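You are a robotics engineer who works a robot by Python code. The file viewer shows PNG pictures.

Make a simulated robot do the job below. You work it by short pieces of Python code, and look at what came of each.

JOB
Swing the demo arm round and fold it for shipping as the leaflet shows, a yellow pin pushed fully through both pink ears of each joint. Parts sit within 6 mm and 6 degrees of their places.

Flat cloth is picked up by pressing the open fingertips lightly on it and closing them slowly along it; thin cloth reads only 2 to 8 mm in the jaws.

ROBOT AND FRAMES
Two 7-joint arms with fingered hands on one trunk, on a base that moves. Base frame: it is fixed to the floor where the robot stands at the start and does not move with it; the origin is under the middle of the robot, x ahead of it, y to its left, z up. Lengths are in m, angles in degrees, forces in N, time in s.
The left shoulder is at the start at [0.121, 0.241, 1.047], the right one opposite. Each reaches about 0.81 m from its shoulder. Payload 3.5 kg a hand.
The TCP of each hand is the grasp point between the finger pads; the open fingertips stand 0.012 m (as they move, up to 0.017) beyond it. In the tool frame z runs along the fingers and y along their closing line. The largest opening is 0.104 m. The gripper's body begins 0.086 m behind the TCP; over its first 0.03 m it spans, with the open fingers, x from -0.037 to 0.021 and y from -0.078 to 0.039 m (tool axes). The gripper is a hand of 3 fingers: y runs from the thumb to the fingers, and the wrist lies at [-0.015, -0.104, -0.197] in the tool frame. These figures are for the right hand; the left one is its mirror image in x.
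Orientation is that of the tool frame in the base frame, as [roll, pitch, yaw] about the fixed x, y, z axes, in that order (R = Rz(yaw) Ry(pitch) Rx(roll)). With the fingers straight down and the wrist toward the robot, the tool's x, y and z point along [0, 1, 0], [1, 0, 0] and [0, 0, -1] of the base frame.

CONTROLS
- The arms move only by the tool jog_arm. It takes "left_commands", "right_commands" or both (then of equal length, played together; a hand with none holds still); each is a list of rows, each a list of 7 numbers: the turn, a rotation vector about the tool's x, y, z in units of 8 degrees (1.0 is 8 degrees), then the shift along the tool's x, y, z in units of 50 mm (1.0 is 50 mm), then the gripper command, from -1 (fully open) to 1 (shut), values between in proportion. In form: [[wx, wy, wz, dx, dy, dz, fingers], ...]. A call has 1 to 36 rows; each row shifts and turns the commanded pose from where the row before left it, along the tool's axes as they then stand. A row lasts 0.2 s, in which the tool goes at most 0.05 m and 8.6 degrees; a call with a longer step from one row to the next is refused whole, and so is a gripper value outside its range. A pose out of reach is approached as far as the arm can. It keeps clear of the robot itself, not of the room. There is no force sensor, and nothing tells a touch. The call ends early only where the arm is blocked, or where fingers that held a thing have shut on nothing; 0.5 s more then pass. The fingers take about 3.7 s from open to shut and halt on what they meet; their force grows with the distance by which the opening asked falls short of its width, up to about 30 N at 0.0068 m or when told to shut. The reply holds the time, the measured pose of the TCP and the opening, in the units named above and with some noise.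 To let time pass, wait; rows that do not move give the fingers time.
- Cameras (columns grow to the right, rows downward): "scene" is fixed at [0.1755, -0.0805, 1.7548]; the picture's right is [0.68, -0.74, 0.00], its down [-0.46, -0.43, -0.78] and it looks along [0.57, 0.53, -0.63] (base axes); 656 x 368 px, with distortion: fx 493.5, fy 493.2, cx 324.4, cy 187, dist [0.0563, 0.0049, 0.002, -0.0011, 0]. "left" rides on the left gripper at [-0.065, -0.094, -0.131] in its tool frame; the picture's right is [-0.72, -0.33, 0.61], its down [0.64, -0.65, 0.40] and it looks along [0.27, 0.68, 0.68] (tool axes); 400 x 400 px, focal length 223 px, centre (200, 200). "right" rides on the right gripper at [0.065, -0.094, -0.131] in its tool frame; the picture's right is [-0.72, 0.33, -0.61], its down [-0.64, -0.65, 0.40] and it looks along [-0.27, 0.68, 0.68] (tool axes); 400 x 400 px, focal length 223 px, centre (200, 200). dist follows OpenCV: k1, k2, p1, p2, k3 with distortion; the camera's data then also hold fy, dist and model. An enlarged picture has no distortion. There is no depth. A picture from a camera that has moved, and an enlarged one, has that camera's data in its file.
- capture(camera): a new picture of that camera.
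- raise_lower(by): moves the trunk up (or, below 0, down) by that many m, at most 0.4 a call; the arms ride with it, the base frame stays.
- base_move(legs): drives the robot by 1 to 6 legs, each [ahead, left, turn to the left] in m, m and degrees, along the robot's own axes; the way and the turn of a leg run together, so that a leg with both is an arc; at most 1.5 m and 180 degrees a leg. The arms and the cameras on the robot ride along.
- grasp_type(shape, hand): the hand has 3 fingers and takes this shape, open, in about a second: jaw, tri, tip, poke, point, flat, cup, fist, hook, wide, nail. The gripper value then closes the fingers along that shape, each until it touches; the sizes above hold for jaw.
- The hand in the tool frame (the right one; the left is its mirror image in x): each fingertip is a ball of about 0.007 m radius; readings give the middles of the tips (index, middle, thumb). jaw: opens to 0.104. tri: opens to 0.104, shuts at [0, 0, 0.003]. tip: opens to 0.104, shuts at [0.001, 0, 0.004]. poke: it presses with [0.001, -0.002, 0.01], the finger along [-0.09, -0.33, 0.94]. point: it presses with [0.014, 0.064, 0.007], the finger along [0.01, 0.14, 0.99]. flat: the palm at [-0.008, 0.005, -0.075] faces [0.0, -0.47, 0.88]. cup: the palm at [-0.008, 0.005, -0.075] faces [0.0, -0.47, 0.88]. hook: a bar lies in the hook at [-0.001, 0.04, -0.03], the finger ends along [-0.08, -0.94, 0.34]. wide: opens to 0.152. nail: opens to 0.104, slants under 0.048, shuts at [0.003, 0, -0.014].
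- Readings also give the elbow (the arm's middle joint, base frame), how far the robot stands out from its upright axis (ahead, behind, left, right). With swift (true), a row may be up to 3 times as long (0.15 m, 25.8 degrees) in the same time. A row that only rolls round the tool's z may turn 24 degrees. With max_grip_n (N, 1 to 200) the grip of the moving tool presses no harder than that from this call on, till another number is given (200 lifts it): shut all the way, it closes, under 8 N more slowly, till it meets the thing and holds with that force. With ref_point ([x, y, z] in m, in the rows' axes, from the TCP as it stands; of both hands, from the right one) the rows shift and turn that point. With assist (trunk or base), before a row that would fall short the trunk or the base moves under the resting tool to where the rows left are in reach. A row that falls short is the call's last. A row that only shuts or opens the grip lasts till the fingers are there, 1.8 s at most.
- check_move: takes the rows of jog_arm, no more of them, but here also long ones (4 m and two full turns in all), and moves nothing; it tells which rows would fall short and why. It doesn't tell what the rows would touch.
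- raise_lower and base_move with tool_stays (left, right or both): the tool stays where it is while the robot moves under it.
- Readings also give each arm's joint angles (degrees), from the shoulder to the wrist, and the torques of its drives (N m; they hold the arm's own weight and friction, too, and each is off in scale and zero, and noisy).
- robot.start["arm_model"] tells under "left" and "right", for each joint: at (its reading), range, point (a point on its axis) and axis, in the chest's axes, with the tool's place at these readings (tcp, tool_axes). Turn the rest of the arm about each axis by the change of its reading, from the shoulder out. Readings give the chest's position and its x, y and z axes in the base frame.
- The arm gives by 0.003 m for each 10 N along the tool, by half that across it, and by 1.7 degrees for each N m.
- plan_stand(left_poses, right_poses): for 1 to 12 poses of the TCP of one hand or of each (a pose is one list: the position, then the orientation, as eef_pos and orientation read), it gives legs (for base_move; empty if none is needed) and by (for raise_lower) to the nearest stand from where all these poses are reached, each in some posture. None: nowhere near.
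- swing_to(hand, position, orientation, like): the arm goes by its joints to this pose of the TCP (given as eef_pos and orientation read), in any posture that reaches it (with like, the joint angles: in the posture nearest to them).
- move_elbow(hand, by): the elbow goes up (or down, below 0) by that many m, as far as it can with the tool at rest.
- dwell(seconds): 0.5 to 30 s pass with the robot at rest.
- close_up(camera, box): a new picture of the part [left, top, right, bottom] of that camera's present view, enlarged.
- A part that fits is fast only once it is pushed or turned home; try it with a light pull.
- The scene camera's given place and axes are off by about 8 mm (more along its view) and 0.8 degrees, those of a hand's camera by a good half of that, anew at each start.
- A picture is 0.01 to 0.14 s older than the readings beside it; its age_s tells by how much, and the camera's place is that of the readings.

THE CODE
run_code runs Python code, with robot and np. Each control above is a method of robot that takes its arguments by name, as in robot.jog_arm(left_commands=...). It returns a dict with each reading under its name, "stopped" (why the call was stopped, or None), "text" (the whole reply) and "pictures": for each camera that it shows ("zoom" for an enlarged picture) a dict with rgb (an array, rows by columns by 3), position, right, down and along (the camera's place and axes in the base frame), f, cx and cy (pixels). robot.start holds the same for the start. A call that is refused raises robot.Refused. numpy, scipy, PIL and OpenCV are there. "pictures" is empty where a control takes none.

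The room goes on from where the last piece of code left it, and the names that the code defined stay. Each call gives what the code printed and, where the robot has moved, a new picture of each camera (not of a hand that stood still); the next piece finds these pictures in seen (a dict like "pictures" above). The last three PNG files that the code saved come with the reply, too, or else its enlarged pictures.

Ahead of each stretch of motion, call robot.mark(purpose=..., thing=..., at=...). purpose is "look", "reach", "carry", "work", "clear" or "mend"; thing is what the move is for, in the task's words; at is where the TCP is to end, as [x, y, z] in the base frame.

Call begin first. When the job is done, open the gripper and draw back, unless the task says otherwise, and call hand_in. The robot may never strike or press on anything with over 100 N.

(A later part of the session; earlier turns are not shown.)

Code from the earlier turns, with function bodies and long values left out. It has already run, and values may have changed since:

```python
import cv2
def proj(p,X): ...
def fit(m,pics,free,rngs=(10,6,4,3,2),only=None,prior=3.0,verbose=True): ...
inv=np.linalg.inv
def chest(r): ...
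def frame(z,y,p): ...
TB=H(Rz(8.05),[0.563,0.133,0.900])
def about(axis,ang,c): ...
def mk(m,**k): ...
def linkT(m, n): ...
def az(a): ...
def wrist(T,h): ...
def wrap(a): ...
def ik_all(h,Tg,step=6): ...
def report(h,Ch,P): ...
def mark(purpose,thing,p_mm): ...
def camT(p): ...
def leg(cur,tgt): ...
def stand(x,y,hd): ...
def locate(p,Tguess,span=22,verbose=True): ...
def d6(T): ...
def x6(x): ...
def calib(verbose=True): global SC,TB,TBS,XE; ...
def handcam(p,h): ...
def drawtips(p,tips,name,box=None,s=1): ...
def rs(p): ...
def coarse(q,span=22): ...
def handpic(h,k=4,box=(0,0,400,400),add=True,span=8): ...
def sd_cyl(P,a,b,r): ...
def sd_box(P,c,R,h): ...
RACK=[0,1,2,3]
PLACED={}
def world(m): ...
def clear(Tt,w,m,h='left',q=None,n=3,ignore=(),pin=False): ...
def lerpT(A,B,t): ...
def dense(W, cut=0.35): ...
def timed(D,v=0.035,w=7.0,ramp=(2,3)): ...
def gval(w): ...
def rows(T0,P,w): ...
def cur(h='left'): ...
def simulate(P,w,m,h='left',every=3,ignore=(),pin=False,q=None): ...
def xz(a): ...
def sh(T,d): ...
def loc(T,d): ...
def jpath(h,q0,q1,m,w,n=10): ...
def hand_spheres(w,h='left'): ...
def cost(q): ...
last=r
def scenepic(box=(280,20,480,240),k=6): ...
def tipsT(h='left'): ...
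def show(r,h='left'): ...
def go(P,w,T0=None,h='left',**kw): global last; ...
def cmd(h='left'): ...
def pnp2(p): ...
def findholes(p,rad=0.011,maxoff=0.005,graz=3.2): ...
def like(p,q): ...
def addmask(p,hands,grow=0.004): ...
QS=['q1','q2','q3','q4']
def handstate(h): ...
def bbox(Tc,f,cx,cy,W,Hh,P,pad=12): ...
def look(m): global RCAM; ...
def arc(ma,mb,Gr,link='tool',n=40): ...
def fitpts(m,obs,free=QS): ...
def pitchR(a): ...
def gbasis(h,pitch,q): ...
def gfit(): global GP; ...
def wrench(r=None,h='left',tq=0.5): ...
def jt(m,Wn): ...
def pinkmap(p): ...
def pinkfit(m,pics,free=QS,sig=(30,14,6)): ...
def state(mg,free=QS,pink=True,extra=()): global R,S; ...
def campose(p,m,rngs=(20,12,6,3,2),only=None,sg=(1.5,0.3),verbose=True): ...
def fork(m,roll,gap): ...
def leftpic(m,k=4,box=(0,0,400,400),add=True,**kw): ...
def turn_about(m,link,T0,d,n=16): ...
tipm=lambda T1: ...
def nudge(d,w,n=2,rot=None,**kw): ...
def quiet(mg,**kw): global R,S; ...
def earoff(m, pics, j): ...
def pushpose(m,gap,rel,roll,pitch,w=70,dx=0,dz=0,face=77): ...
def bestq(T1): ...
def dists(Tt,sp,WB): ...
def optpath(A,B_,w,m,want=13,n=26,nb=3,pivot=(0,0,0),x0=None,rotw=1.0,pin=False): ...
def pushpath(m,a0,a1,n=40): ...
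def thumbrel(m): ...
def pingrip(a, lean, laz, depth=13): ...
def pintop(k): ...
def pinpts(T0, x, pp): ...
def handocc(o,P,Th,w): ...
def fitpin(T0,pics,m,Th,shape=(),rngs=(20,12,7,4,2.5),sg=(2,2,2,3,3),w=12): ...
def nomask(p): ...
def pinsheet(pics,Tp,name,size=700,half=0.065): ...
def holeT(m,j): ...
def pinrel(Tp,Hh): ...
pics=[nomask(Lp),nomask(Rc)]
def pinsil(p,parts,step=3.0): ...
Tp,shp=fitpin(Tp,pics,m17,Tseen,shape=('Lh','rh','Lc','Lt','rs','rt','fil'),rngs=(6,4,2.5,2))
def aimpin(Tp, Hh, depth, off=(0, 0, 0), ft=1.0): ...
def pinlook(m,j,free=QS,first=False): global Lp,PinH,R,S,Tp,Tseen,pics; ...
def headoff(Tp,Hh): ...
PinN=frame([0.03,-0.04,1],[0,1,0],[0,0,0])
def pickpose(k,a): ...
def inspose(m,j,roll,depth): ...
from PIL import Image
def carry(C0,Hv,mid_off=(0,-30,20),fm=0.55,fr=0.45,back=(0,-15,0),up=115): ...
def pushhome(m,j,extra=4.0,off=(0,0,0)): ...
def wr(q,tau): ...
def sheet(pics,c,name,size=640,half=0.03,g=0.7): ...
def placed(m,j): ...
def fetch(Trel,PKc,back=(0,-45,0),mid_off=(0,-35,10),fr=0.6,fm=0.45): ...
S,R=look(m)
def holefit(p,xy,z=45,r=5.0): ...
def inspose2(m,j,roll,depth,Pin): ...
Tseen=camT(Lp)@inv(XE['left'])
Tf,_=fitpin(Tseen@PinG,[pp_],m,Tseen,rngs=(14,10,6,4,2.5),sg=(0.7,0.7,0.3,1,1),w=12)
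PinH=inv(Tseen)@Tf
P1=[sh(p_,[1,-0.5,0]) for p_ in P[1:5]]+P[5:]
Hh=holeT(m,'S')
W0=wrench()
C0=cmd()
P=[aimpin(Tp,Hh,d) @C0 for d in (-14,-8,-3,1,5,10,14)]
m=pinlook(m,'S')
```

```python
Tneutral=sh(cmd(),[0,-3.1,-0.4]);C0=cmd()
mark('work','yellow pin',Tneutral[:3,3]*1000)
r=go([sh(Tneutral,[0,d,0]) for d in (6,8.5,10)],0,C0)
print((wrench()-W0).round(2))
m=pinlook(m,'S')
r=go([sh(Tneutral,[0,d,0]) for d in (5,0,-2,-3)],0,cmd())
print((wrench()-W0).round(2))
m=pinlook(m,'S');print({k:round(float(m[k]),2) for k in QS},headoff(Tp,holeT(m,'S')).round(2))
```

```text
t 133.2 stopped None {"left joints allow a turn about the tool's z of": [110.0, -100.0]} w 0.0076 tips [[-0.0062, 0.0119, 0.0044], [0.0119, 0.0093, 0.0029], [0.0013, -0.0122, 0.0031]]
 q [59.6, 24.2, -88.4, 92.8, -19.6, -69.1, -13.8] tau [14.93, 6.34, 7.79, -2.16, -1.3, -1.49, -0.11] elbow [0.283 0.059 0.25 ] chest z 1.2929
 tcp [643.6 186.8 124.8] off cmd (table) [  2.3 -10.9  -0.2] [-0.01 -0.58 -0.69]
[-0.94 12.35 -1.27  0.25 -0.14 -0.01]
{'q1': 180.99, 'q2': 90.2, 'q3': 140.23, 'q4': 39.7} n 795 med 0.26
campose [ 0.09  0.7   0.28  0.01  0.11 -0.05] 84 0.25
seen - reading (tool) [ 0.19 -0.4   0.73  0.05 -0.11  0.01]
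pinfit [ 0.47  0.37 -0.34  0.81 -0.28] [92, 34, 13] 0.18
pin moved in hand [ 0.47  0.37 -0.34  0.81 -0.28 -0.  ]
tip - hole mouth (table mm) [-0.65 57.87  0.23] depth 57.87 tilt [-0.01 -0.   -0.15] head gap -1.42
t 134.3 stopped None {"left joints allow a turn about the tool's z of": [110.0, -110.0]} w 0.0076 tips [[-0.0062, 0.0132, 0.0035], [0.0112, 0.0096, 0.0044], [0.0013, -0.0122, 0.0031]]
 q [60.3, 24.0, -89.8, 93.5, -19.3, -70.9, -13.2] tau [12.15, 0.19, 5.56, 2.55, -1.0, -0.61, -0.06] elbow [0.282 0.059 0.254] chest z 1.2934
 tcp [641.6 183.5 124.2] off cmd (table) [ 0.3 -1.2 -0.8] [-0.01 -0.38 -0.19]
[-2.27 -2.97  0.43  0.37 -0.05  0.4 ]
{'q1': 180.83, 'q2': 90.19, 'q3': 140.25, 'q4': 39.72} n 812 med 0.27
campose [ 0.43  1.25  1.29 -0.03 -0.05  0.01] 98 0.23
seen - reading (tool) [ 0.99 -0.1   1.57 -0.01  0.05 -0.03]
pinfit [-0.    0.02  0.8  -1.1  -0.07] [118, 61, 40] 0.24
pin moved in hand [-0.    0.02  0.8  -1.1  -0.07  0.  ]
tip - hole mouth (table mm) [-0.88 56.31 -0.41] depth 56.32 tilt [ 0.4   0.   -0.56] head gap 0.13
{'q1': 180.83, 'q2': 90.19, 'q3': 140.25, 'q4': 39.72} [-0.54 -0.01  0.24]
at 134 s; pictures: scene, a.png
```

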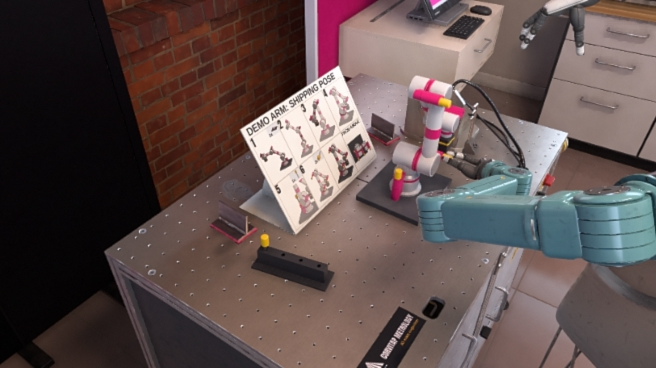

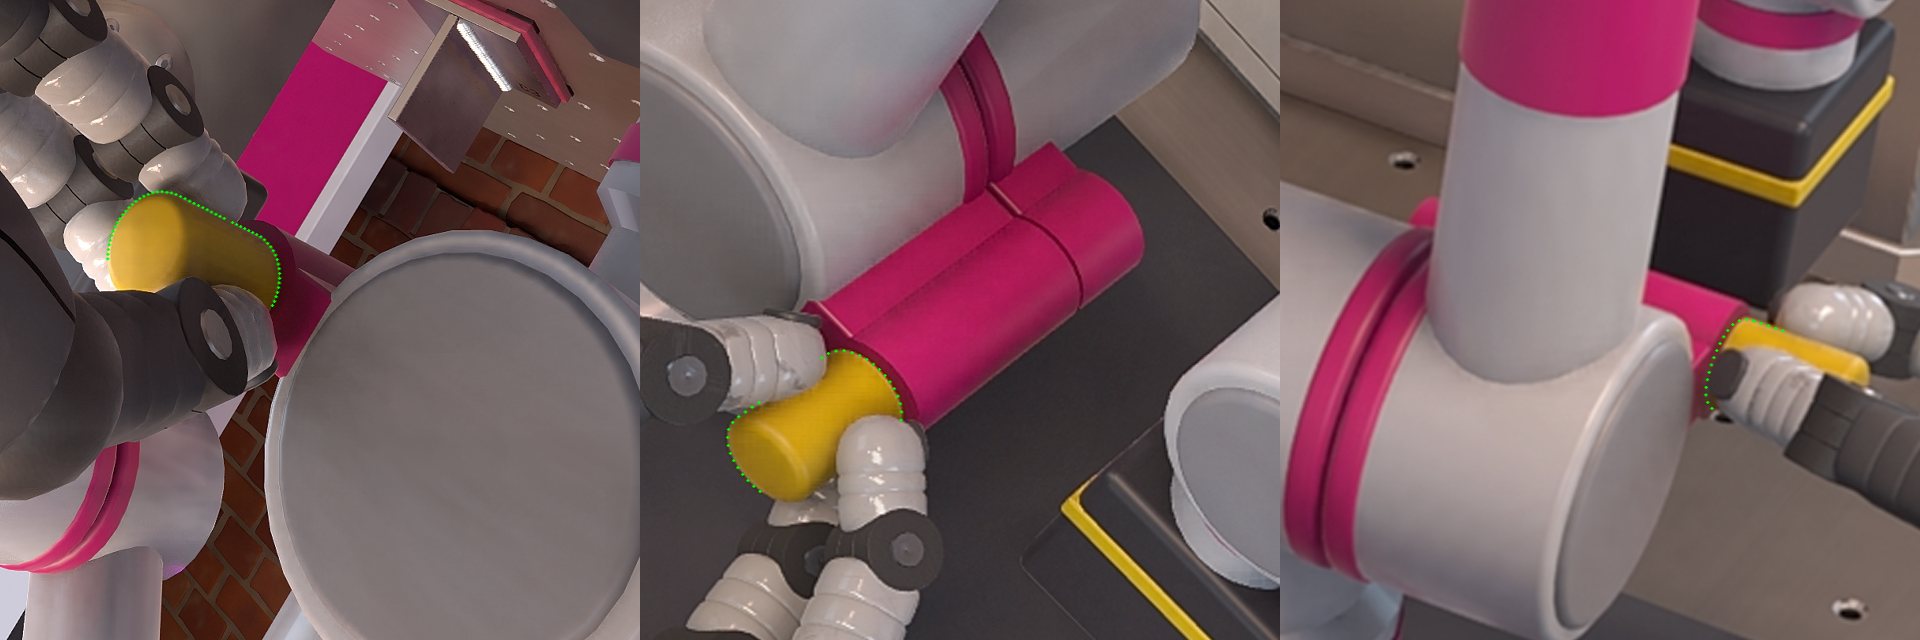

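```python
mm=fit(m,[S,R],QS+['bx','by'],rngs=(6,3,2),prior=3)
print(earoff(m,[S,R],'B'))
def seatfit(m,j,pics):
    Hh=holeT(m,j);T0=loc(Hh,[0,0,-24]);Tf,_=fitpin(T0,pics,m,sh(T0,[0,0,-2000]),rngs=(12,7,4,2.5),sg=(0.5,0.5,3,0.5,0.5));pinrel(Tf,Hh);return Tf
ps=[nomask(S),nomask(R)]
for j in 'BE': Tf=seatfit(m,j,ps)
sheet([S,R],holeT(m,'B')[:3,3]-[0,0,0.02],'b.png',half=0.06,size=800)
im=R['rgb'].copy();c,Rb,hb=world(m)[1]['plate']
for sx in(-1,1):
    for sy in(-1,1):
        u,v=proj(R,c+hb*[sx,sy,1]);cv2.circle(im,(int(u),int(v)),3,(0,255,0),-1)
Image.fromarray(im[700:1500,150:1150]).save('a.png')
```

```text
{'q1': 180.87, 'q2': 90.18, 'q3': 140.26, 'q4': 39.74, 'bx': 596.04, 'by': 274.64} n 813 med 0.27
[180.94, 180.77]
pinfit [-0.75  0.46 -0.3   0.22  1.11] [97, 110] 0.23
tip - hole mouth (table mm) [  0.14   0.84 -57.53] depth 57.53 tilt [-0.22  1.11  0.01] head gap -1.09
pinfit [-0.45 -0.19  0.06 -0.01  0.17] [92, 95] 0.25
tip - hole mouth (table mm) [-1.01 57.9  -0.22] depth 57.91 tilt [ 0.01 -0.    0.17] head gap -1.45
at 134 s; pictures: b.png, a.png
```

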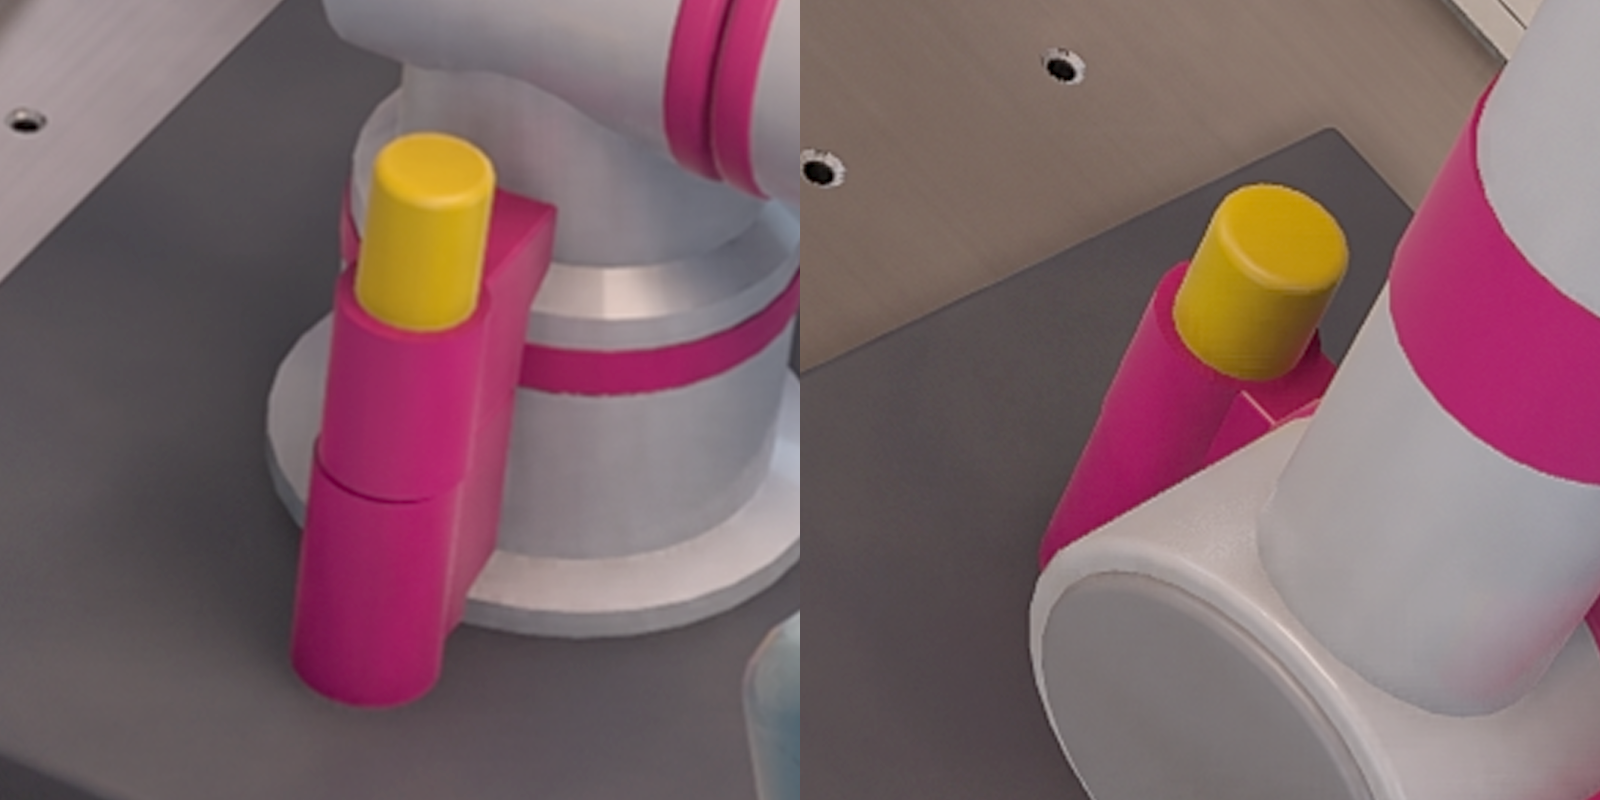

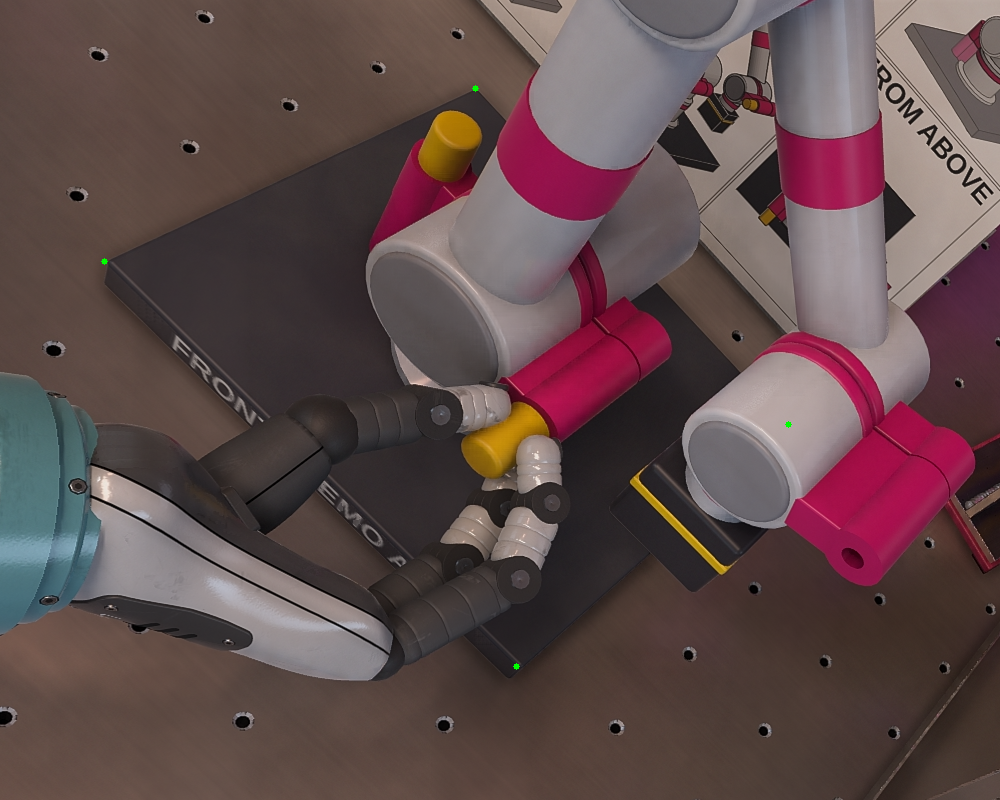

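```python
Tneutral=sh(Tneutral,[1.0,0.7,0.2])
mark('work','yellow pin',Tneutral[:3,3]*1000)
r=go([sh(Tneutral,[0,d,0]) for d in (-0.5,2.2)],0,cmd())
print((wrench()-W0).round(2))
m=pinlook(m,'S')
PLACED['pinS']=placed(m,'S');PLACED['pinE']=placed(m,'E')
PinN[:3,3]=[0.0010,0.0008,-0.009]
Ch=inv(TB)@chest(last)
report('left',Ch,{f'{a} {z}':sh(pickpose(3,a),[0,0,z]) for a in (55,62,70,80,90) for z in (0,55,100)})
Sr=scenepic((235,205,345,300),k=6);ps_=nomask(Sr)
Tf3,_=fitpin(frame([0,0,-1],az(70),pintop(3)),[ps_],m,Tseen,rngs=(10,6,4,2.5),sg=(1,1,0.1,1,1));print((Tf3[:3,3]*1000).round(2),pintop(3),Tf3[:3,2].round(3))
```

```text
t 135.0 stopped None {"left joints allow a turn about the tool's z of": [110.0, -110.0]} w 0.0076 tips [[-0.0062, 0.0132, 0.0035], [0.0112, 0.0096, 0.0044], [0.0013, -0.0122, 0.0031]]
 q [60.4, 24.1, -89.7, 93.1, -19.2, -70.3, -13.1] tau [13.57, 2.04, 6.32, 0.78, -0.95, -0.56, -0.05] elbow [0.282 0.059 0.254] chest z 1.2937
 tcp [642.3 185.3 124.8] off cmd (table) [-0.  -5.3 -0.4] [ 0.08 -0.58 -0.21]
[ 0.22  3.71 -0.63  0.12  0.02  0.2 ]
{'q1': 180.83, 'q2': 90.2, 'q3': 140.26, 'q4': 39.77} n 796 med 0.27
campose [0.77 1.17 0.83 0.12 0.07 0.08] 95 0.27
seen - reading (tool) [ 0.1  -0.22  1.51 -0.02 -0.03  0.15]
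pinfit [-0.03 -0.06 -0.28  0.22  0.18] [92, 34, 15] 0.2
pin moved in hand [-0.03 -0.06 -0.28  0.22  0.18  0.  ]
tip - hole mouth (table mm) [-0.95 57.8  -0.17] depth 57.8 tilt [ 0.28  0.   -0.28] head gap -1.35
55 0     | [ 43  53  -3  39  67 -60 -42] m37 el[0.11 0.06 0.29] z[0.27 0.39] | [ 73  67 -92  39 -47  39 134] m37 el[0.08 0.08 0.36] z[0.27 0.39]
55 55    | [ 44  55   1  47  63 -68 -35] m45 el[0.1  0.06 0.3 ] z[0.28 0.44] | [ 91  29 109  47 121  70  95] m38 el[0.23 0.11 0.39] z[0.28 0.44]
55 100   | [ 50  64 -18  50  76 -66 -29] m48 el[0.07 0.06 0.34] z[0.29 0.48] | [ 97  28 106  50 117  73  96] m41 el[0.24 0.11 0.42] z[0.29 0.48]
62 0     | [ 37  51   3  47  58 -60 -30] m45 el[0.1  0.05 0.27] z[0.25 0.40] | [ 82  27 109  47 130  63  99] m34 el[0.24 0.1  0.35] z[0.25 0.40]
62 55    | [ 39  59  -5  53  64 -63 -22] m51 el[0.08 0.05 0.3 ] z[0.26 0.46] | [ 90  24 106  53 125  68  99] m39 el[0.25 0.11 0.39] z[0.26 0.46]
62 100   | [ 48  69 -26  56  78 -60 -16] m54 el[0.06 0.06 0.34] z[0.28 0.50] | [ 96  23 103  56 120  71 100] m44 el[0.26 0.11 0.42] z[0.28 0.50]
70 0     | [ 34  49   8  53  48 -60 -17] m51 el[0.1  0.04 0.26] z[0.24 0.42] | [ 84  23 110  53 129  58 102] m35 el[0.26 0.1  0.36] z[0.24 0.42]
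70 55    | [ 38  65 -18  59  68 -55  -5] m57 el[0.06 0.05 0.32] z[0.25 0.47] | [ 92  21 107  59 123  63 103] m40 el[0.27 0.11 0.39] z[0.25 0.47]
70 100   | [ 51  73 -37  62  77 -55   0] m60 el[0.04 0.05 0.36] z[0.27 0.51] | [ 98  20 104  62 119  65 104] m43 el[0.28 0.1  0.42] z[0.27 0.51]
80 0     | [ 30  52   1  59  45 -57   3] m57 el[0.09 0.04 0.26] z[0.22 0.43] | [ 86  19 112  59 127  52 108] m35 el[0.28 0.1  0.36] z[0.23 0.43]
80 55    | [ 40  70 -29  65  63 -52  16] m63 el[0.05 0.05 0.33] z[0.24 0.48] | [ 91  16 104  65 125  58 111] m39 el[0.3  0.1  0.39] z[0.24 0.48]
80 100   | [ 75  78 -74  67  76 -48  20] m65 el[0.04 0.05 0.39] z[0.25 0.52] | [ 99  16 106  67 116  58 111] m39 el[0.3  0.1  0.43] z[0.30 0.52]
90 0     | [ 31  59 -15  63  44 -54  26] m61 el[0.07 0.04 0.28] z[0.22 0.44] | [  81   72 -103   63 -110   32 -134] m38 el[0.06 0.07 0.38] z[0.24 0.44]
90 55    | [ 60  75 -62  68  62 -48  38] m66 el[0.04 0.05 0.37] z[0.23 0.49] | [ 95  14 110  68 118  48 118] m37 el[0.31 0.1  0.41] z[0.26 0.49]
90 100   | [ 70  77 -68  70  65 -53  37] m62 el[0.04 0.05 0.39] z[0.25 0.52] | [101  13 108  70 112  50 120] m36 el[0.31 0.09 0.44] z[0.27 0.52]
pinfit [-0.44  0.68 -0.01  0.27 -0.52] [134] 0.24
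[168.79 423.    86.81] [168.1397 422.5125  86.8   ] [ 0.007 -0.008 -1.   ]
at 135 s; pictures: scene, a.png
```

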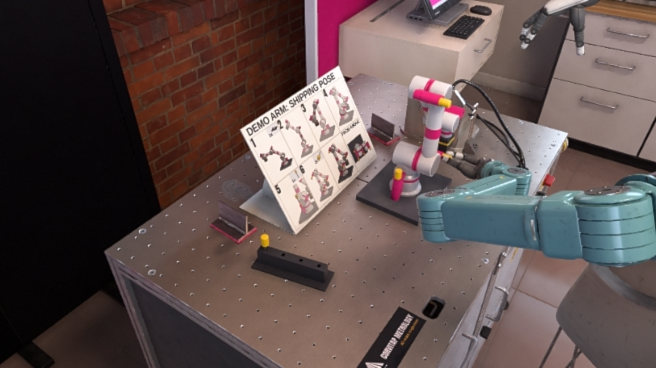

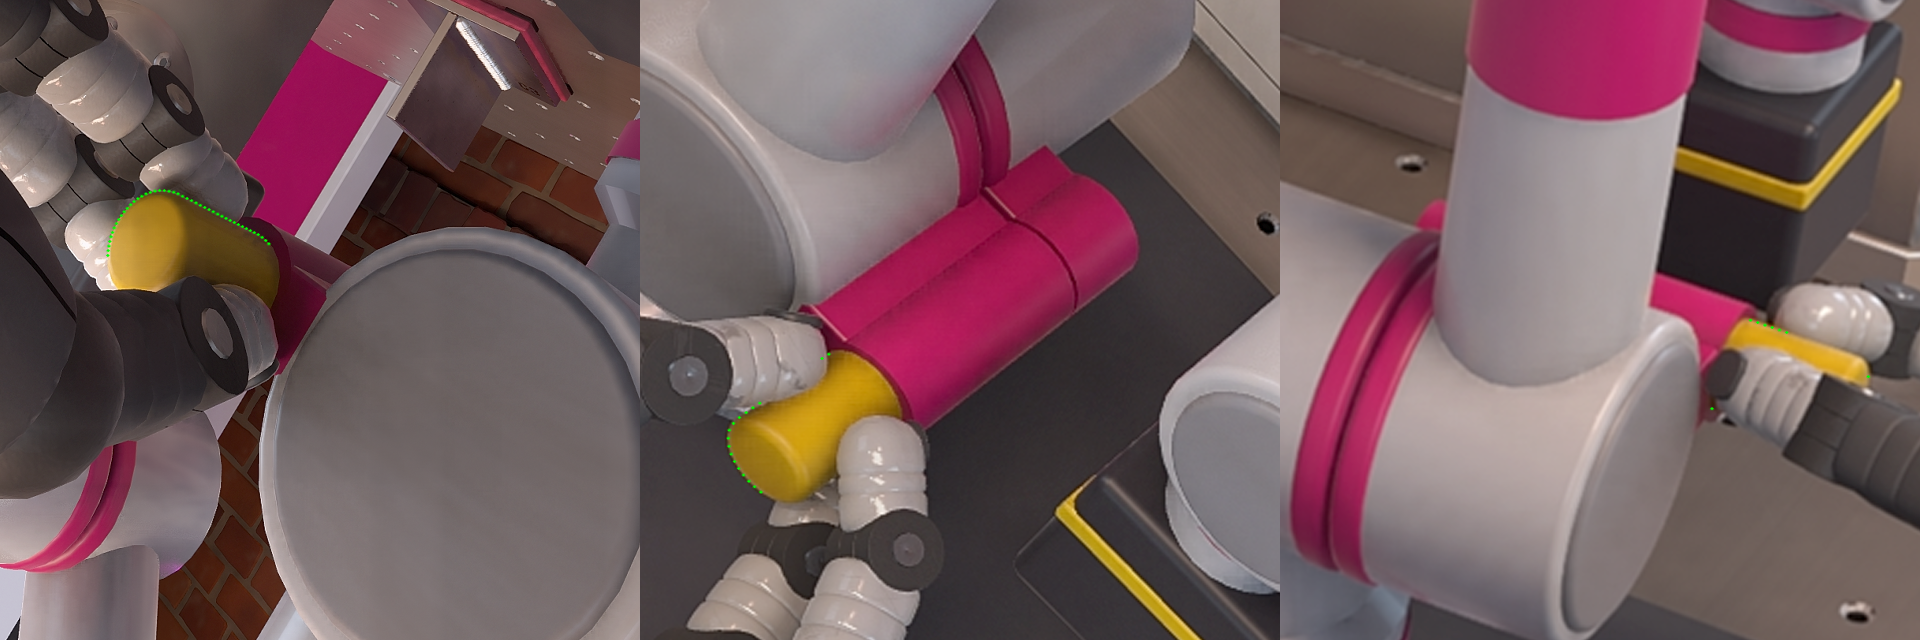

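```python
def hit(p,u,v,z=0):
    d=p['right']*(u-p['cx'])/p['f']+p['down']*(v-p['cy'])/p['f']+p['along'];t=(z/1000-p['position'][2])/d[2];return (p['position']+t*d)*1000
print([hit(Sr,u/2,v/2,3).round() for u,v in ((45,455),(263,295))])
Trel=sh(Tneutral,[0,0.2,0])
PK=sh(pickpose(3,66),[0,0,0.8]);PKc=sh(PK,[0,0,0.5])
P=fetch(Trel,PKc,back=(0,-62,0),mid_off=(0,-75,20),fr=0.45,fm=0.42);print(len(P))
wl=np.r_[[24]*2,np.linspace(24,36,4),[36]*(len(P)-6)]
q=simulate(P,wl,m,every=1)
print(robot.check_move(left_commands=rows(cmd(),[Trel]+P,np.r_[26,wl]))['text'])
```

```text
[array([177., 521.,   3.]), array([239., 515.,   3.])]
23
0 [642. 179. 125.] [ 60  23 -90  94 -19 -72 -14] e0.0 el [0.28 0.06 0.25] [(2.0, 'pinS', 'indextip'), (7.6, 'hS1', 'thumbtip')]
1 [642. 160. 125.] [ 59  22 -90  96 -20 -75 -15] e0.0 el [0.29 0.05 0.25] [(9.3, 'pinS', 'indextip'), (26.9, 'hS1', 'thumbtip')]
2 [632. 138. 127.] [ 57  22 -89 100 -21 -80 -14] e0.0 el [0.29 0.05 0.24] [(27.6, 'pinS', 'middletip'), (48.8, 'hS1', 'thumbtip')]
3 [605. 137. 131.] [ 55  25 -86 106 -20 -84 -10] e0.0 el [0.27 0.05 0.23] [(27.9, 'pinS', 'middletip'), (48.0, 'hS1', 'middletip')]
4 [579. 142. 135.] [ 53  29 -83 111 -19 -86  -7] e0.0 el [0.25 0.05 0.23] [(36.0, 'pinS', 'middletip'), (40.4, 'hS1', 'middletip')]
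5 [553. 149. 140.] [ 51  33 -79 115 -18 -88  -3] e0.0 el [0.23 0.05 0.23] [(31.4, 'hS1', 'middletip'), (39.4, 'weS1', 'middletip')]
6 [527. 156. 144.] [ 49  37 -75 120 -15 -89   1] e0.0 el [0.2  0.05 0.24] [(28.2, 'hS1', 'middletip'), (44.5, 'tU', 'middletip')]
7 [500. 165. 147.] [ 48  41 -71 123 -12 -89   5] e0.0 el [0.18 0.06 0.24] [(39.3, 'hS1', 'middle2'), (53.3, 'tU', 'middle2')]
8 [473. 178. 150.] [ 46  46 -66 126  -7 -88  10] e0.0 el [0.15 0.06 0.25] [(56.4, 'hS1', 'middle1'), (63.1, 'tU', 'middle1')]
9 [446. 193. 152.] [ 44  52 -62 128  -2 -86  15] e0.0 el [0.13 0.06 0.26] [(80.3, 'hS1', 'middle1'), (82.3, 'tU', 'middle1')]
10 [417. 211. 154.] [ 42  58 -57 128   4 -82  20] e0.0 el [0.1  0.05 0.28] [(99.2, 'pinB', 'indextip'), (106.3, 'eB1', 'indextip')]
11 [389. 231. 155.] [ 41  64 -52 127  11 -77  25] e0.0 el [0.07 0.05 0.3 ] [(117.3, 'pinB', 'index2'), (124.0, 'eB1', 'indextip')]
12 [360. 253. 156.] [ 39  70 -49 124  18 -70  29] e0.0 el [0.05 0.04 0.32] [(138.9, 'pinB', 'index1'), (143.3, 'table', 'thumbtip')]
13 [331. 277. 156.] [ 38  75 -46 119  26 -62  32] e0.0 el [0.03 0.04 0.34] [(134.0, 'rack', 'thumbtip'), (143.0, 'table', 'thumbtip')]
14 [302. 302. 156.] [ 38  79 -44 113  34 -55  32] e0.0 el [0.02 0.03 0.36] [(118.1, 'rack', 'thumbtip'), (142.6, 'table', 'thumbtip')]
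15 [274. 328. 155.] [ 38  82 -43 105  44 -49  28] e0.0 el [0.01 0.03 0.37] [(107.5, 'rack', 'thumbtip'), (128.9, 'leaflet', 'middletip')]
16 [245. 353. 155.] [ 39  82 -43  95  56 -45  21] e0.0 el [0.01 0.03 0.37] [(100.3, 'rack', 'thumbtip'), (101.6, 'pin3', 'middletip')]
17 [217. 379. 152.] [ 41  80 -42  84  68 -44  11] e0.0 el [0.02 0.03 0.37] [(72.5, 'pin3', 'middletip'), (95.0, 'rack', 'thumbtip')]
18 [189. 404. 143.] [ 44  76 -41  70  78 -46  -1] e0.0 el [0.03 0.04 0.36] [(49.8, 'pin3', 'middletip'), (86.7, 'rack', 'thumbtip')]
19 [171. 420. 125.] [ 47  71 -40  57  83 -47  -9] e0.0 el [0.05 0.05 0.34] [(31.5, 'pin3', 'thumbtip'), (68.6, 'rack', 'thumbtip')]
20 [169. 422. 102.] [ 46  69 -40  54  84 -45 -12] e0.0 el [0.06 0.05 0.33] [(13.4, 'pin3', 'thumbtip'), (46.0, 'rack', 'thumbtip')]
21 [169. 422.  87.] [ 45  67 -40  52  85 -44 -14] e0.0 el [0.06 0.05 0.32] [(9.5, 'pin3', 'indextip'), (30.6, 'rack', 'thumbtip')]
22 [169. 422.  79.] [ 44  66 -40  50  85 -43 -15] e0.0 el [0.06 0.06 0.32] [(9.1, 'pin3', 'index2'), (22.9, 'rack', 'thumbtip')]
every row is in reach
left fingertips at the last pose, as now bent (base frame): [[0.692, 0.581, 0.954], [0.674, 0.582, 0.954], [0.679, 0.559, 0.954]]
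at 135 s; pictures: scene
```

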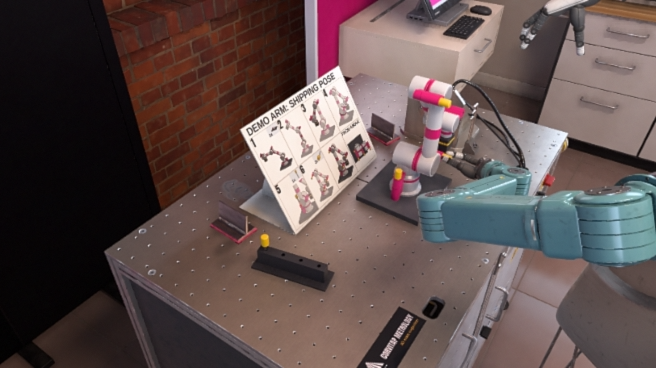

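```python
wl[:3]=26
mark('clear','yellow pin',P[2][:3,3]*1000)
r=go([Trel,Trel]+P[:3],[0,26]+list(wl[:3]),cmd())
if r['stopped'] is None:
    mark('reach','yellow pin',PK[:3,3]*1000)
    r=go(P[3:]+[P[-1]],np.r_[wl[3:],36],cmd())
Lp=handpic('left',k=4,span=4,add=False); Tseen=camT(Lp)@inv(XE['left'])
print('seen - wanted',((Tseen[:3,3]-PK[:3,3])*1000).round(2),d6(inv(PK)@Tseen))
Tp0=frame([0,0,-1],az(66),pintop(3));pp_=nomask(Lp)
Tf,_=fitpin(Tp0,[pp_],m,Tseen,rngs=(10,6,4,2.5),sg=(0.5,0.5,0.2,0.5,0.5),w=36)
print((Tf[:3,3]*1000).round(2),pintop(3),Tf[:3,2].round(3),(inv(Tseen)@Tf@[0,0,0.0125,1]*1000).round(1))
S,R=look(m);m=fit(m,[S,R],QS,rngs=(10,6,3,2),prior=3)
pinsheet([pp_],loc(Tf,[0,0,-35]),'a.png',size=640,half=0.03)
_=seatfit(m,'S',[nomask(S),nomask(R)])
sheet([S,R],holeT(m,'S')[:3,3],'b.png',half=0.035)
```

```text
t 137.3 stopped None {"left joints allow a turn about the tool's z of": [120.0, -120.0]} w 0.0285 tips [[-0.0066, 0.0207, 0.0036], [0.0113, 0.0194, 0.0037], [-0.0004, -0.0212, 0.0036]]
 q [57.0, 22.6, -89.2, 101.7, -20.8, -80.8, -14.1] tau [11.14, -0.53, 5.14, 2.43, -0.96, -0.12, -0.04] elbow [0.284 0.052 0.242] chest z 1.2937
 tcp [629.8 135.1 127.8] off cmd (table) [-1.8 -2.9  0.8] [ 0.01  0.07 -0.3 ]
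t 141.7 stopped None {"left joints allow a turn about the tool's z of": [20.0, -90.0]} w 0.0371 tips [[-0.0062, 0.025, 0.0043], [0.0116, 0.0247, 0.004], [-0.0006, -0.0258, 0.0029]]
 q [45.9, 67.6, -44.0, 51.1, 88.4, -41.7, -15.1] tau [8.93, 8.9, 4.71, 1.03, 0.11, 0.61, 0.06] elbow [0.061 0.055 0.322] chest z 1.2924
 tcp [170.1 421.7  77.8] off cmd (table) [ 1.   0.1 -1.3] [ 0.08 -0.13 -0.31]
locate (5.242641448974609, 0.0, 0, 0) 16 0.21 [0.1897 0.3068 0.2079]
seen - wanted [ 1.13  0.1  -0.72] [-0.97  0.53  0.77 -0.05 -0.12  0.3 ]
pinfit [ 0.   -0.18 -1.36  0.05 -0.16] [101] 0.21
[168.06 422.35  88.16] [168.1397 422.5125  86.8   ] [ 0.002 -0.002 -1.   ] [   2.3   -0.4    2.1 1000. ]
{'q1': 180.83, 'q2': 90.2, 'q3': 140.29, 'q4': 39.76} n 831 med 0.26
pinfit [-0.45 -0.21 -0.14 -0.07 -0.08] [93, 92] 0.25
tip - hole mouth (table mm) [-0.95 57.7  -0.57] depth 57.71 tilt [ 0.07  0.   -0.08] head gap -1.26
at 142 s; pictures: scene, left, a.png, b.png
```

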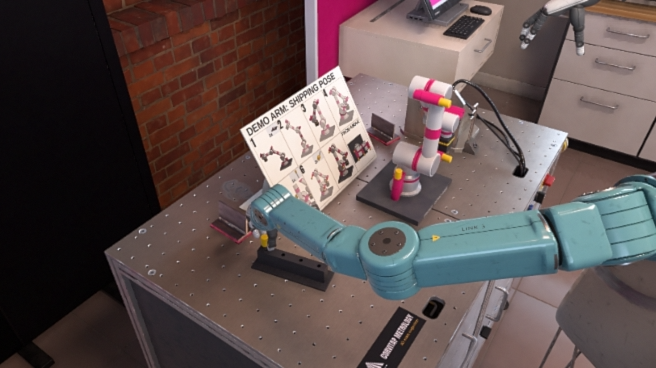

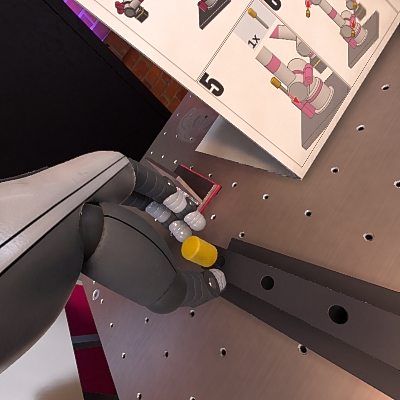

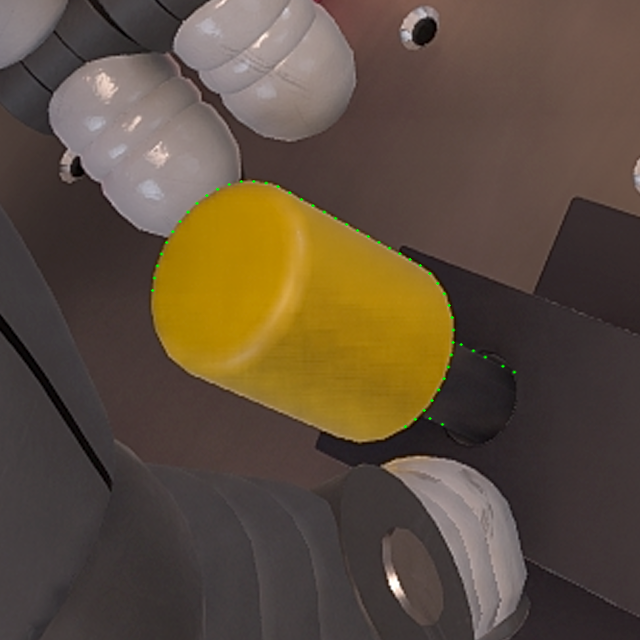

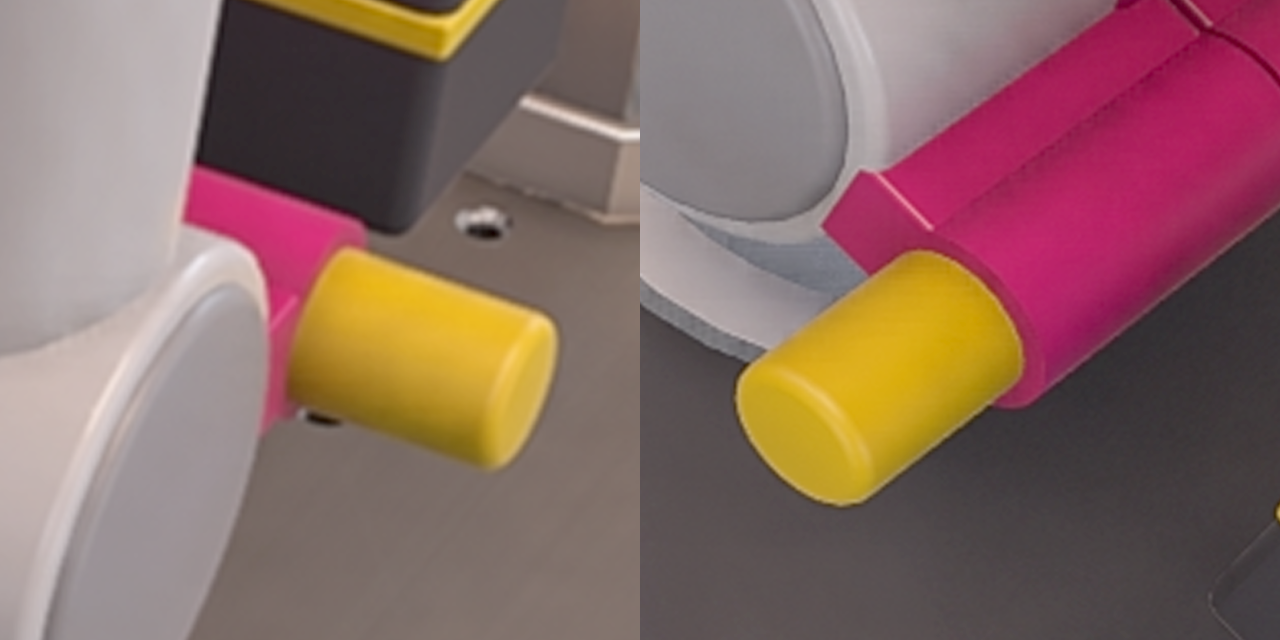

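```python
PK=loc(Tseen,[1.2,0,-0.9])
mark('reach','yellow pin',PK[:3,3]*1000)
r=go([PK,PK,PK],[30,22,0],Tseen,max_grip_n=6)
Lp=handpic('left',k=4,span=4,add=False); Tseen=camT(Lp)@inv(XE['left'])
pp_=nomask(Lp)
Tf,_=fitpin(Tf,[pp_],m,Tseen,rngs=(14,10,6,4,2.5),sg=(0.7,0.7,0.3,1,1),w=12)
PinG=inv(Tseen)@Tf
print(PinG.round(4),(Tf[:3,3]*1000).round(2),Tf[:3,2].round(3))
pinsheet([pp_],loc(Tf,[0,0,-35]),'a.png',size=640,half=0.03);print(wrench().round(2))
RACK.remove(3);C0=cmd()
PinC=PinG.copy();PinC[:3,:3]=PinH[:3,:3]
for ro in (0,-15,-30,-45): print(ro,clear(inspose2(m,'W',ro,58,PinG),26,m,n=4))
Hv=inspose2(m,'W',-28,-17,PinG)
P=carry(C0,Hv,mid_off=(0,-120,0),fr=0.5,fm=0.5,back=(0,-28,0),up=100);print(len(P))
q=simulate(P,10,m,every=1,pin=True)
P2=P+[inspose2(m,'W',-28,d,PinG) for d in (10,35,60)]
print(robot.check_move(left_commands=rows(C0,P2,0))['text'])
```

```text
t 144.0 stopped None {"left joints allow a turn about the tool's z of": [20.0, -90.0]} w 0.0117 tips [[-0.0057, 0.0122, 0.0035], [0.0111, 0.0117, 0.004], [0.0002, -0.0147, 0.0028]]
 q [45.9, 67.6, -43.9, 51.0, 88.4, -41.8, -15.2] tau [8.78, 9.26, 5.07, 0.96, 0.18, 0.55, 0.02] elbow [0.059 0.057 0.326] chest z 1.2924
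 tcp [168.3 421.6  78.8] off cmd (table) [-0.8 -0.5  0.1] [ 0.08 -0.01 -0.  ]
locate (5.201216697692871, 0.0, 0, 0) 19 0.18 [0.1886 0.307  0.2085]
pinfit [ 0.31  0.11 -0.04  0.15  0.18] [88] 0.22
[[ 0.9995  0.0061  0.031   0.001 ]
 [-0.0047  0.999  -0.0449  0.0004]
 [-0.0312  0.0447  0.9985 -0.0096]
 [ 0.      0.      0.      1.    ]] [167.82 422.58  88.2 ] [-0.002 -0.003 -1.   ]
[-1.23  1.55 -1.25 -0.15 -0.79 -0.61]
0 [(1.1, 'hW1', 'thumbtip'), (3.1, 'weW1', 'thumbtip'), (6.6, 'eW1', 'thumbtip'), (19.6, 'tN', 'thumbtip')]
-15 [(2.4, 'hW1', 'thumbtip'), (3.1, 'weW1', 'thumbtip'), (6.6, 'eW1', 'thumbtip'), (22.3, 'tN', 'thumbtip')]
-30 [(4.5, 'weW1', 'thumbtip'), (5.5, 'hW1', 'thumbtip'), (6.6, 'eW1', 'thumbtip'), (26.2, 'tN', 'thumbtip')]
-45 [(6.6, 'eW1', 'thumbtip'), (6.6, 'weW1', 'thumbtip'), (9.9, 'hW1', 'thumbtip'), (30.7, 'tN', 'thumbtip')]
26
0 [169. 422.  85.] [ 46  68 -44  51  88 -43 -15] e0.0 el [0.06 0.06 0.33] [(-15.1, 'rack', 'PIN'), (10.8, 'table', 'PIN')]
1 [169. 422.  98.] [ 47  69 -44  53  87 -44 -13] e0.0 el [0.06 0.06 0.33] [(-14.5, 'rack', 'PIN'), (23.8, 'table', 'PIN')]
2 [169. 422. 114.] [ 48  71 -44  55  87 -46 -12] e0.0 el [0.05 0.06 0.34] [(-5.2, 'rack', 'PIN'), (39.8, 'table', 'PIN')]
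3 [169. 422. 131.] [ 50  72 -43  57  86 -48 -10] e0.0 el [0.05 0.05 0.35] [(11.8, 'rack', 'PIN'), (56.8, 'table', 'PIN')]
4 [171. 421. 150.] [ 51  73 -43  59  85 -50  -9] e0.0 el [0.05 0.05 0.35] [(30.8, 'rack', 'PIN'), (75.8, 'table', 'PIN')]
5 [193. 399. 171.] [ 49  79 -45  74  79 -48   2] e0.0 el [0.02 0.04 0.37] [(52.3, 'rack', 'PIN'), (97.1, 'table', 'PIN')]
6 [220. 372. 179.] [ 47  83 -46  87  71 -47  12] e0.0 el [0.01 0.03 0.38] [(64.4, 'rack', 'PIN'), (105.4, 'table', 'PIN')]
7 [247. 345. 182.] [ 46  85 -47  98  61 -49  21] e0.0 el [0.01 0.03 0.39] [(76.2, 'rack', 'PIN'), (109.6, 'table', 'PIN')]
8 [275. 318. 183.] [ 46  85 -48 107  52 -52  28] e0.0 el [0.01 0.03 0.39] [(89.5, 'rack', 'PIN'), (112.4, 'table', 'PIN')]
9 [302. 290. 185.] [ 46  83 -48 116  43 -58  32] e0.0 el [0.01 0.03 0.38] [(104.9, 'rack', 'PIN'), (115.4, 'table', 'PIN')]
10 [330. 264. 186.] [ 47  79 -49 122  36 -66  33] e0.0 el [0.02 0.04 0.37] [(118.8, 'table', 'PIN'), (122.2, 'rack', 'PIN')]
11 [358. 237. 187.] [ 48  73 -50 128  30 -75  33] e0.0 el [0.04 0.05 0.35] [(122.7, 'table', 'PIN'), (144.0, 'eE0', 'palm')]
12 [388. 213. 188.] [ 50  66 -53 131  23 -83  30] e0.0 el [0.07 0.06 0.32] [(119.5, 'eE0', 'palm'), (120.9, 'pinE', 'palm')]
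13 [419. 190. 190.] [ 52  58 -57 133  17 -91  26] e0.0 el [0.11 0.07 0.3 ] [(95.0, 'pinE', 'middle1'), (96.4, 'eE0', 'middle1')]
14 [452. 169. 191.] [ 55  50 -62 133  12 -98  22] e0.0 el [0.15 0.08 0.29] [(79.1, 'pinE', 'middle1'), (88.6, 'eE0', 'middle1')]
15 [486. 150. 193.] [  57   42  -68  130    7 -102   17] e0.0 el [0.19 0.08 0.28] [(74.2, 'tU', 'middle1'), (82.8, 'pinE', 'middle1')]
16 [520. 134. 194.] [  60   35  -73  127    3 -104   12] e0.0 el [0.23 0.08 0.27] [(66.8, 'hS1', 'PIN'), (69.8, 'tU', 'middle2')]
17 [555. 122. 196.] [  63   28  -77  122    0 -105    8] e0.0 el [0.27 0.07 0.27] [(39.4, 'hS1', 'PIN'), (51.4, 'tU', 'PIN')]
18 [590. 112. 197.] [  65   23  -81  116   -1 -104    3] e0.0 el [0.3  0.07 0.28] [(25.5, 'hS1', 'PIN'), (30.7, 'tU', 'PIN')]
19 [624. 106. 199.] [  68   17  -84  110   -2 -101   -1] e0.0 el [0.33 0.06 0.28] [(29.7, 'tU', 'PIN'), (29.8, 'hS1', 'PIN')]
20 [659. 100. 200.] [ 70  12 -87 103  -2 -98  -6] e0.0 el [0.35 0.05 0.29] [(42.9, 'hW1', 'PIN'), (46.3, 'pinS', 'PIN')]
21 [694.  95. 202.] [ 72   7 -89  95  -2 -94 -10] e0.0 el [0.38 0.04 0.3 ] [(30.7, 'hW1', 'PIN'), (38.3, 'weW1', 'PIN')]
22 [721.  93. 203.] [ 73   3 -91  89  -1 -90 -14] e0.0 el [0.4  0.03 0.3 ] [(32.3, 'hW1', 'PIN'), (34.8, 'weW1', 'PIN')]
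23 [742.  95. 204.] [ 74   1 -92  84  -1 -86 -17] e0.0 el [0.41 0.02 0.31] [(32.3, 'hW1', 'PIN'), (32.9, 'eW1', 'PIN')]
24 [752. 105. 205.] [ 75   0 -92  81   0 -83 -19] e0.0 el [0.41 0.02 0.31] [(23.1, 'eW1', 'PIN'), (23.1, 'weW1', 'PIN')]
25 [752. 113. 205.] [ 75   1 -92  80   0 -82 -19] e0.0 el [0.41 0.02 0.31] [(15.3, 'eW1', 'PIN'), (15.3, 'weW1', 'PIN')]
every row is in reach
left fingertips at the last pose, as now bent (base frame): [[1.298, 0.43, 1.074], [1.305, 0.432, 1.089], [1.277, 0.427, 1.092]]
at 144 s; pictures: scene, left, a.png
```

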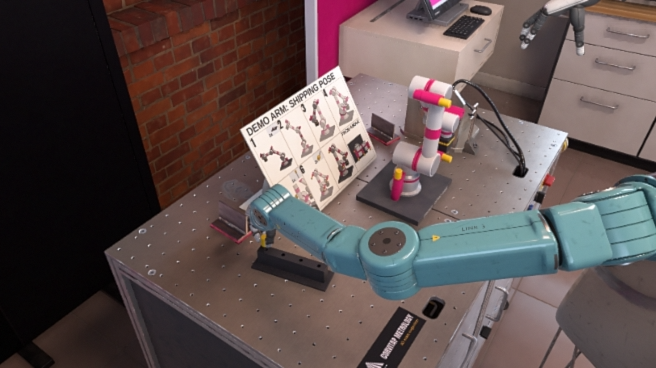

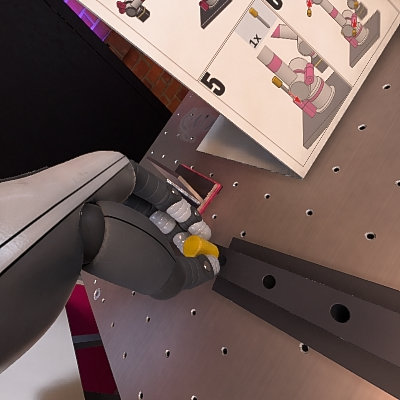

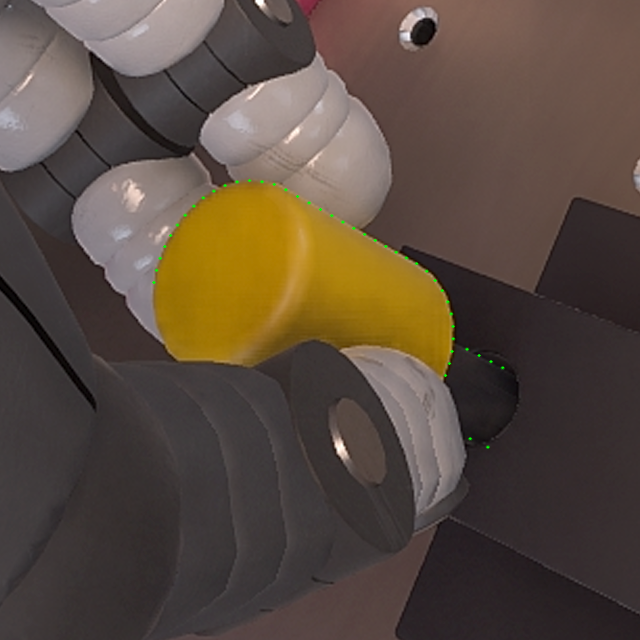

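```python
mark('carry','yellow pin',Hv[:3,3]*1000)
r=go(P[:2],0,C0,max_grip_n=20)
ft=np.array(r['left_fingertips'])*1000
if r['stopped'] is None and abs(ft[0,1]-ft[1,1])<4.5 and ft[2,1]<-11:
    r=go(P[2:]+[P[-1]],0,cmd())
    PinH=PinG.copy();print(wrench().round(2))
    m=pinlook(m,'W',first=True)
    print({k:round(float(m[k]),2) for k in QS}); print(PinH.round(4));print(earoff(m,pics[:2],'W'))
```

```text
t 144.9 stopped None {"left joints allow a turn about the tool's z of": [20.0, -100.0]} w 0.01 tips [[-0.0059, 0.0112, 0.0038], [0.0113, 0.0104, 0.0036], [-0.0008, -0.013, 0.003]]
 q [47.3, 68.9, -43.7, 52.5, 87.5, -43.8, -13.8] tau [8.99, 9.95, 5.06, 1.16, 0.08, 0.6, 0.06] elbow [0.058 0.057 0.331] chest z 1.2924
 tcp [168.4 422.7  95.6] off cmd (table) [-0.7  0.6 -2.1] [ 0.04 -0.1  -0.  ]
t 150.3 stopped None {"left joints allow a turn about the tool's z of": [60.0, -100.0]} w 0.0085 tips [[-0.0051, 0.0116, 0.0046], [0.012, 0.0104, 0.0043], [-0.0008, -0.013, 0.003]]
 q [75.7, 0.7, -92.9, 79.6, 0.9, -81.2, -17.9] tau [13.71, -1.15, 5.87, 0.81, -0.91, 0.01, -0.05] elbow [0.406 0.024 0.313] chest z 1.2925
 tcp [751.6 114.4 204.2] off cmd (table) [-0.5  1.7 -0.4] [-0.19 -0.03  0.37]
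[ 1.32  1.86  0.7  -0.47  0.33  0.04]
{'q1': 180.85, 'q2': 90.21, 'q3': 140.28, 'q4': 39.85} n 833 med 0.27
campose [ 0.29  0.2   1.12  0.05 -0.01 -0.04] 148 0.27
seen - reading (tool) [ 0.11  0.65  0.99 -0.05 -0.04  0.  ]
pinfit [0.51 0.67 0.21 1.19 0.9 ] [237, 159] 0.28
pin moved in hand [0.51 0.67 0.21 1.19 0.9  0.  ]
tip - hole mouth (table mm) [ -0.18 -14.23   1.16] depth -14.22 tilt [-0.95 -0.03  1.1 ] head gap 70.66
{'q1': 180.85, 'q2': 90.21, 'q3': 140.28, 'q4': 39.85}
[[ 0.9989  0.0069  0.0466  0.0015]
 [-0.0039  0.9978 -0.0657  0.0011]
 [-0.047   0.0654  0.9968 -0.0094]
 [ 0.      0.      0.      1.    ]]
[39.8, 40.05]
at 150 s; pictures: scene, left, a.png
```

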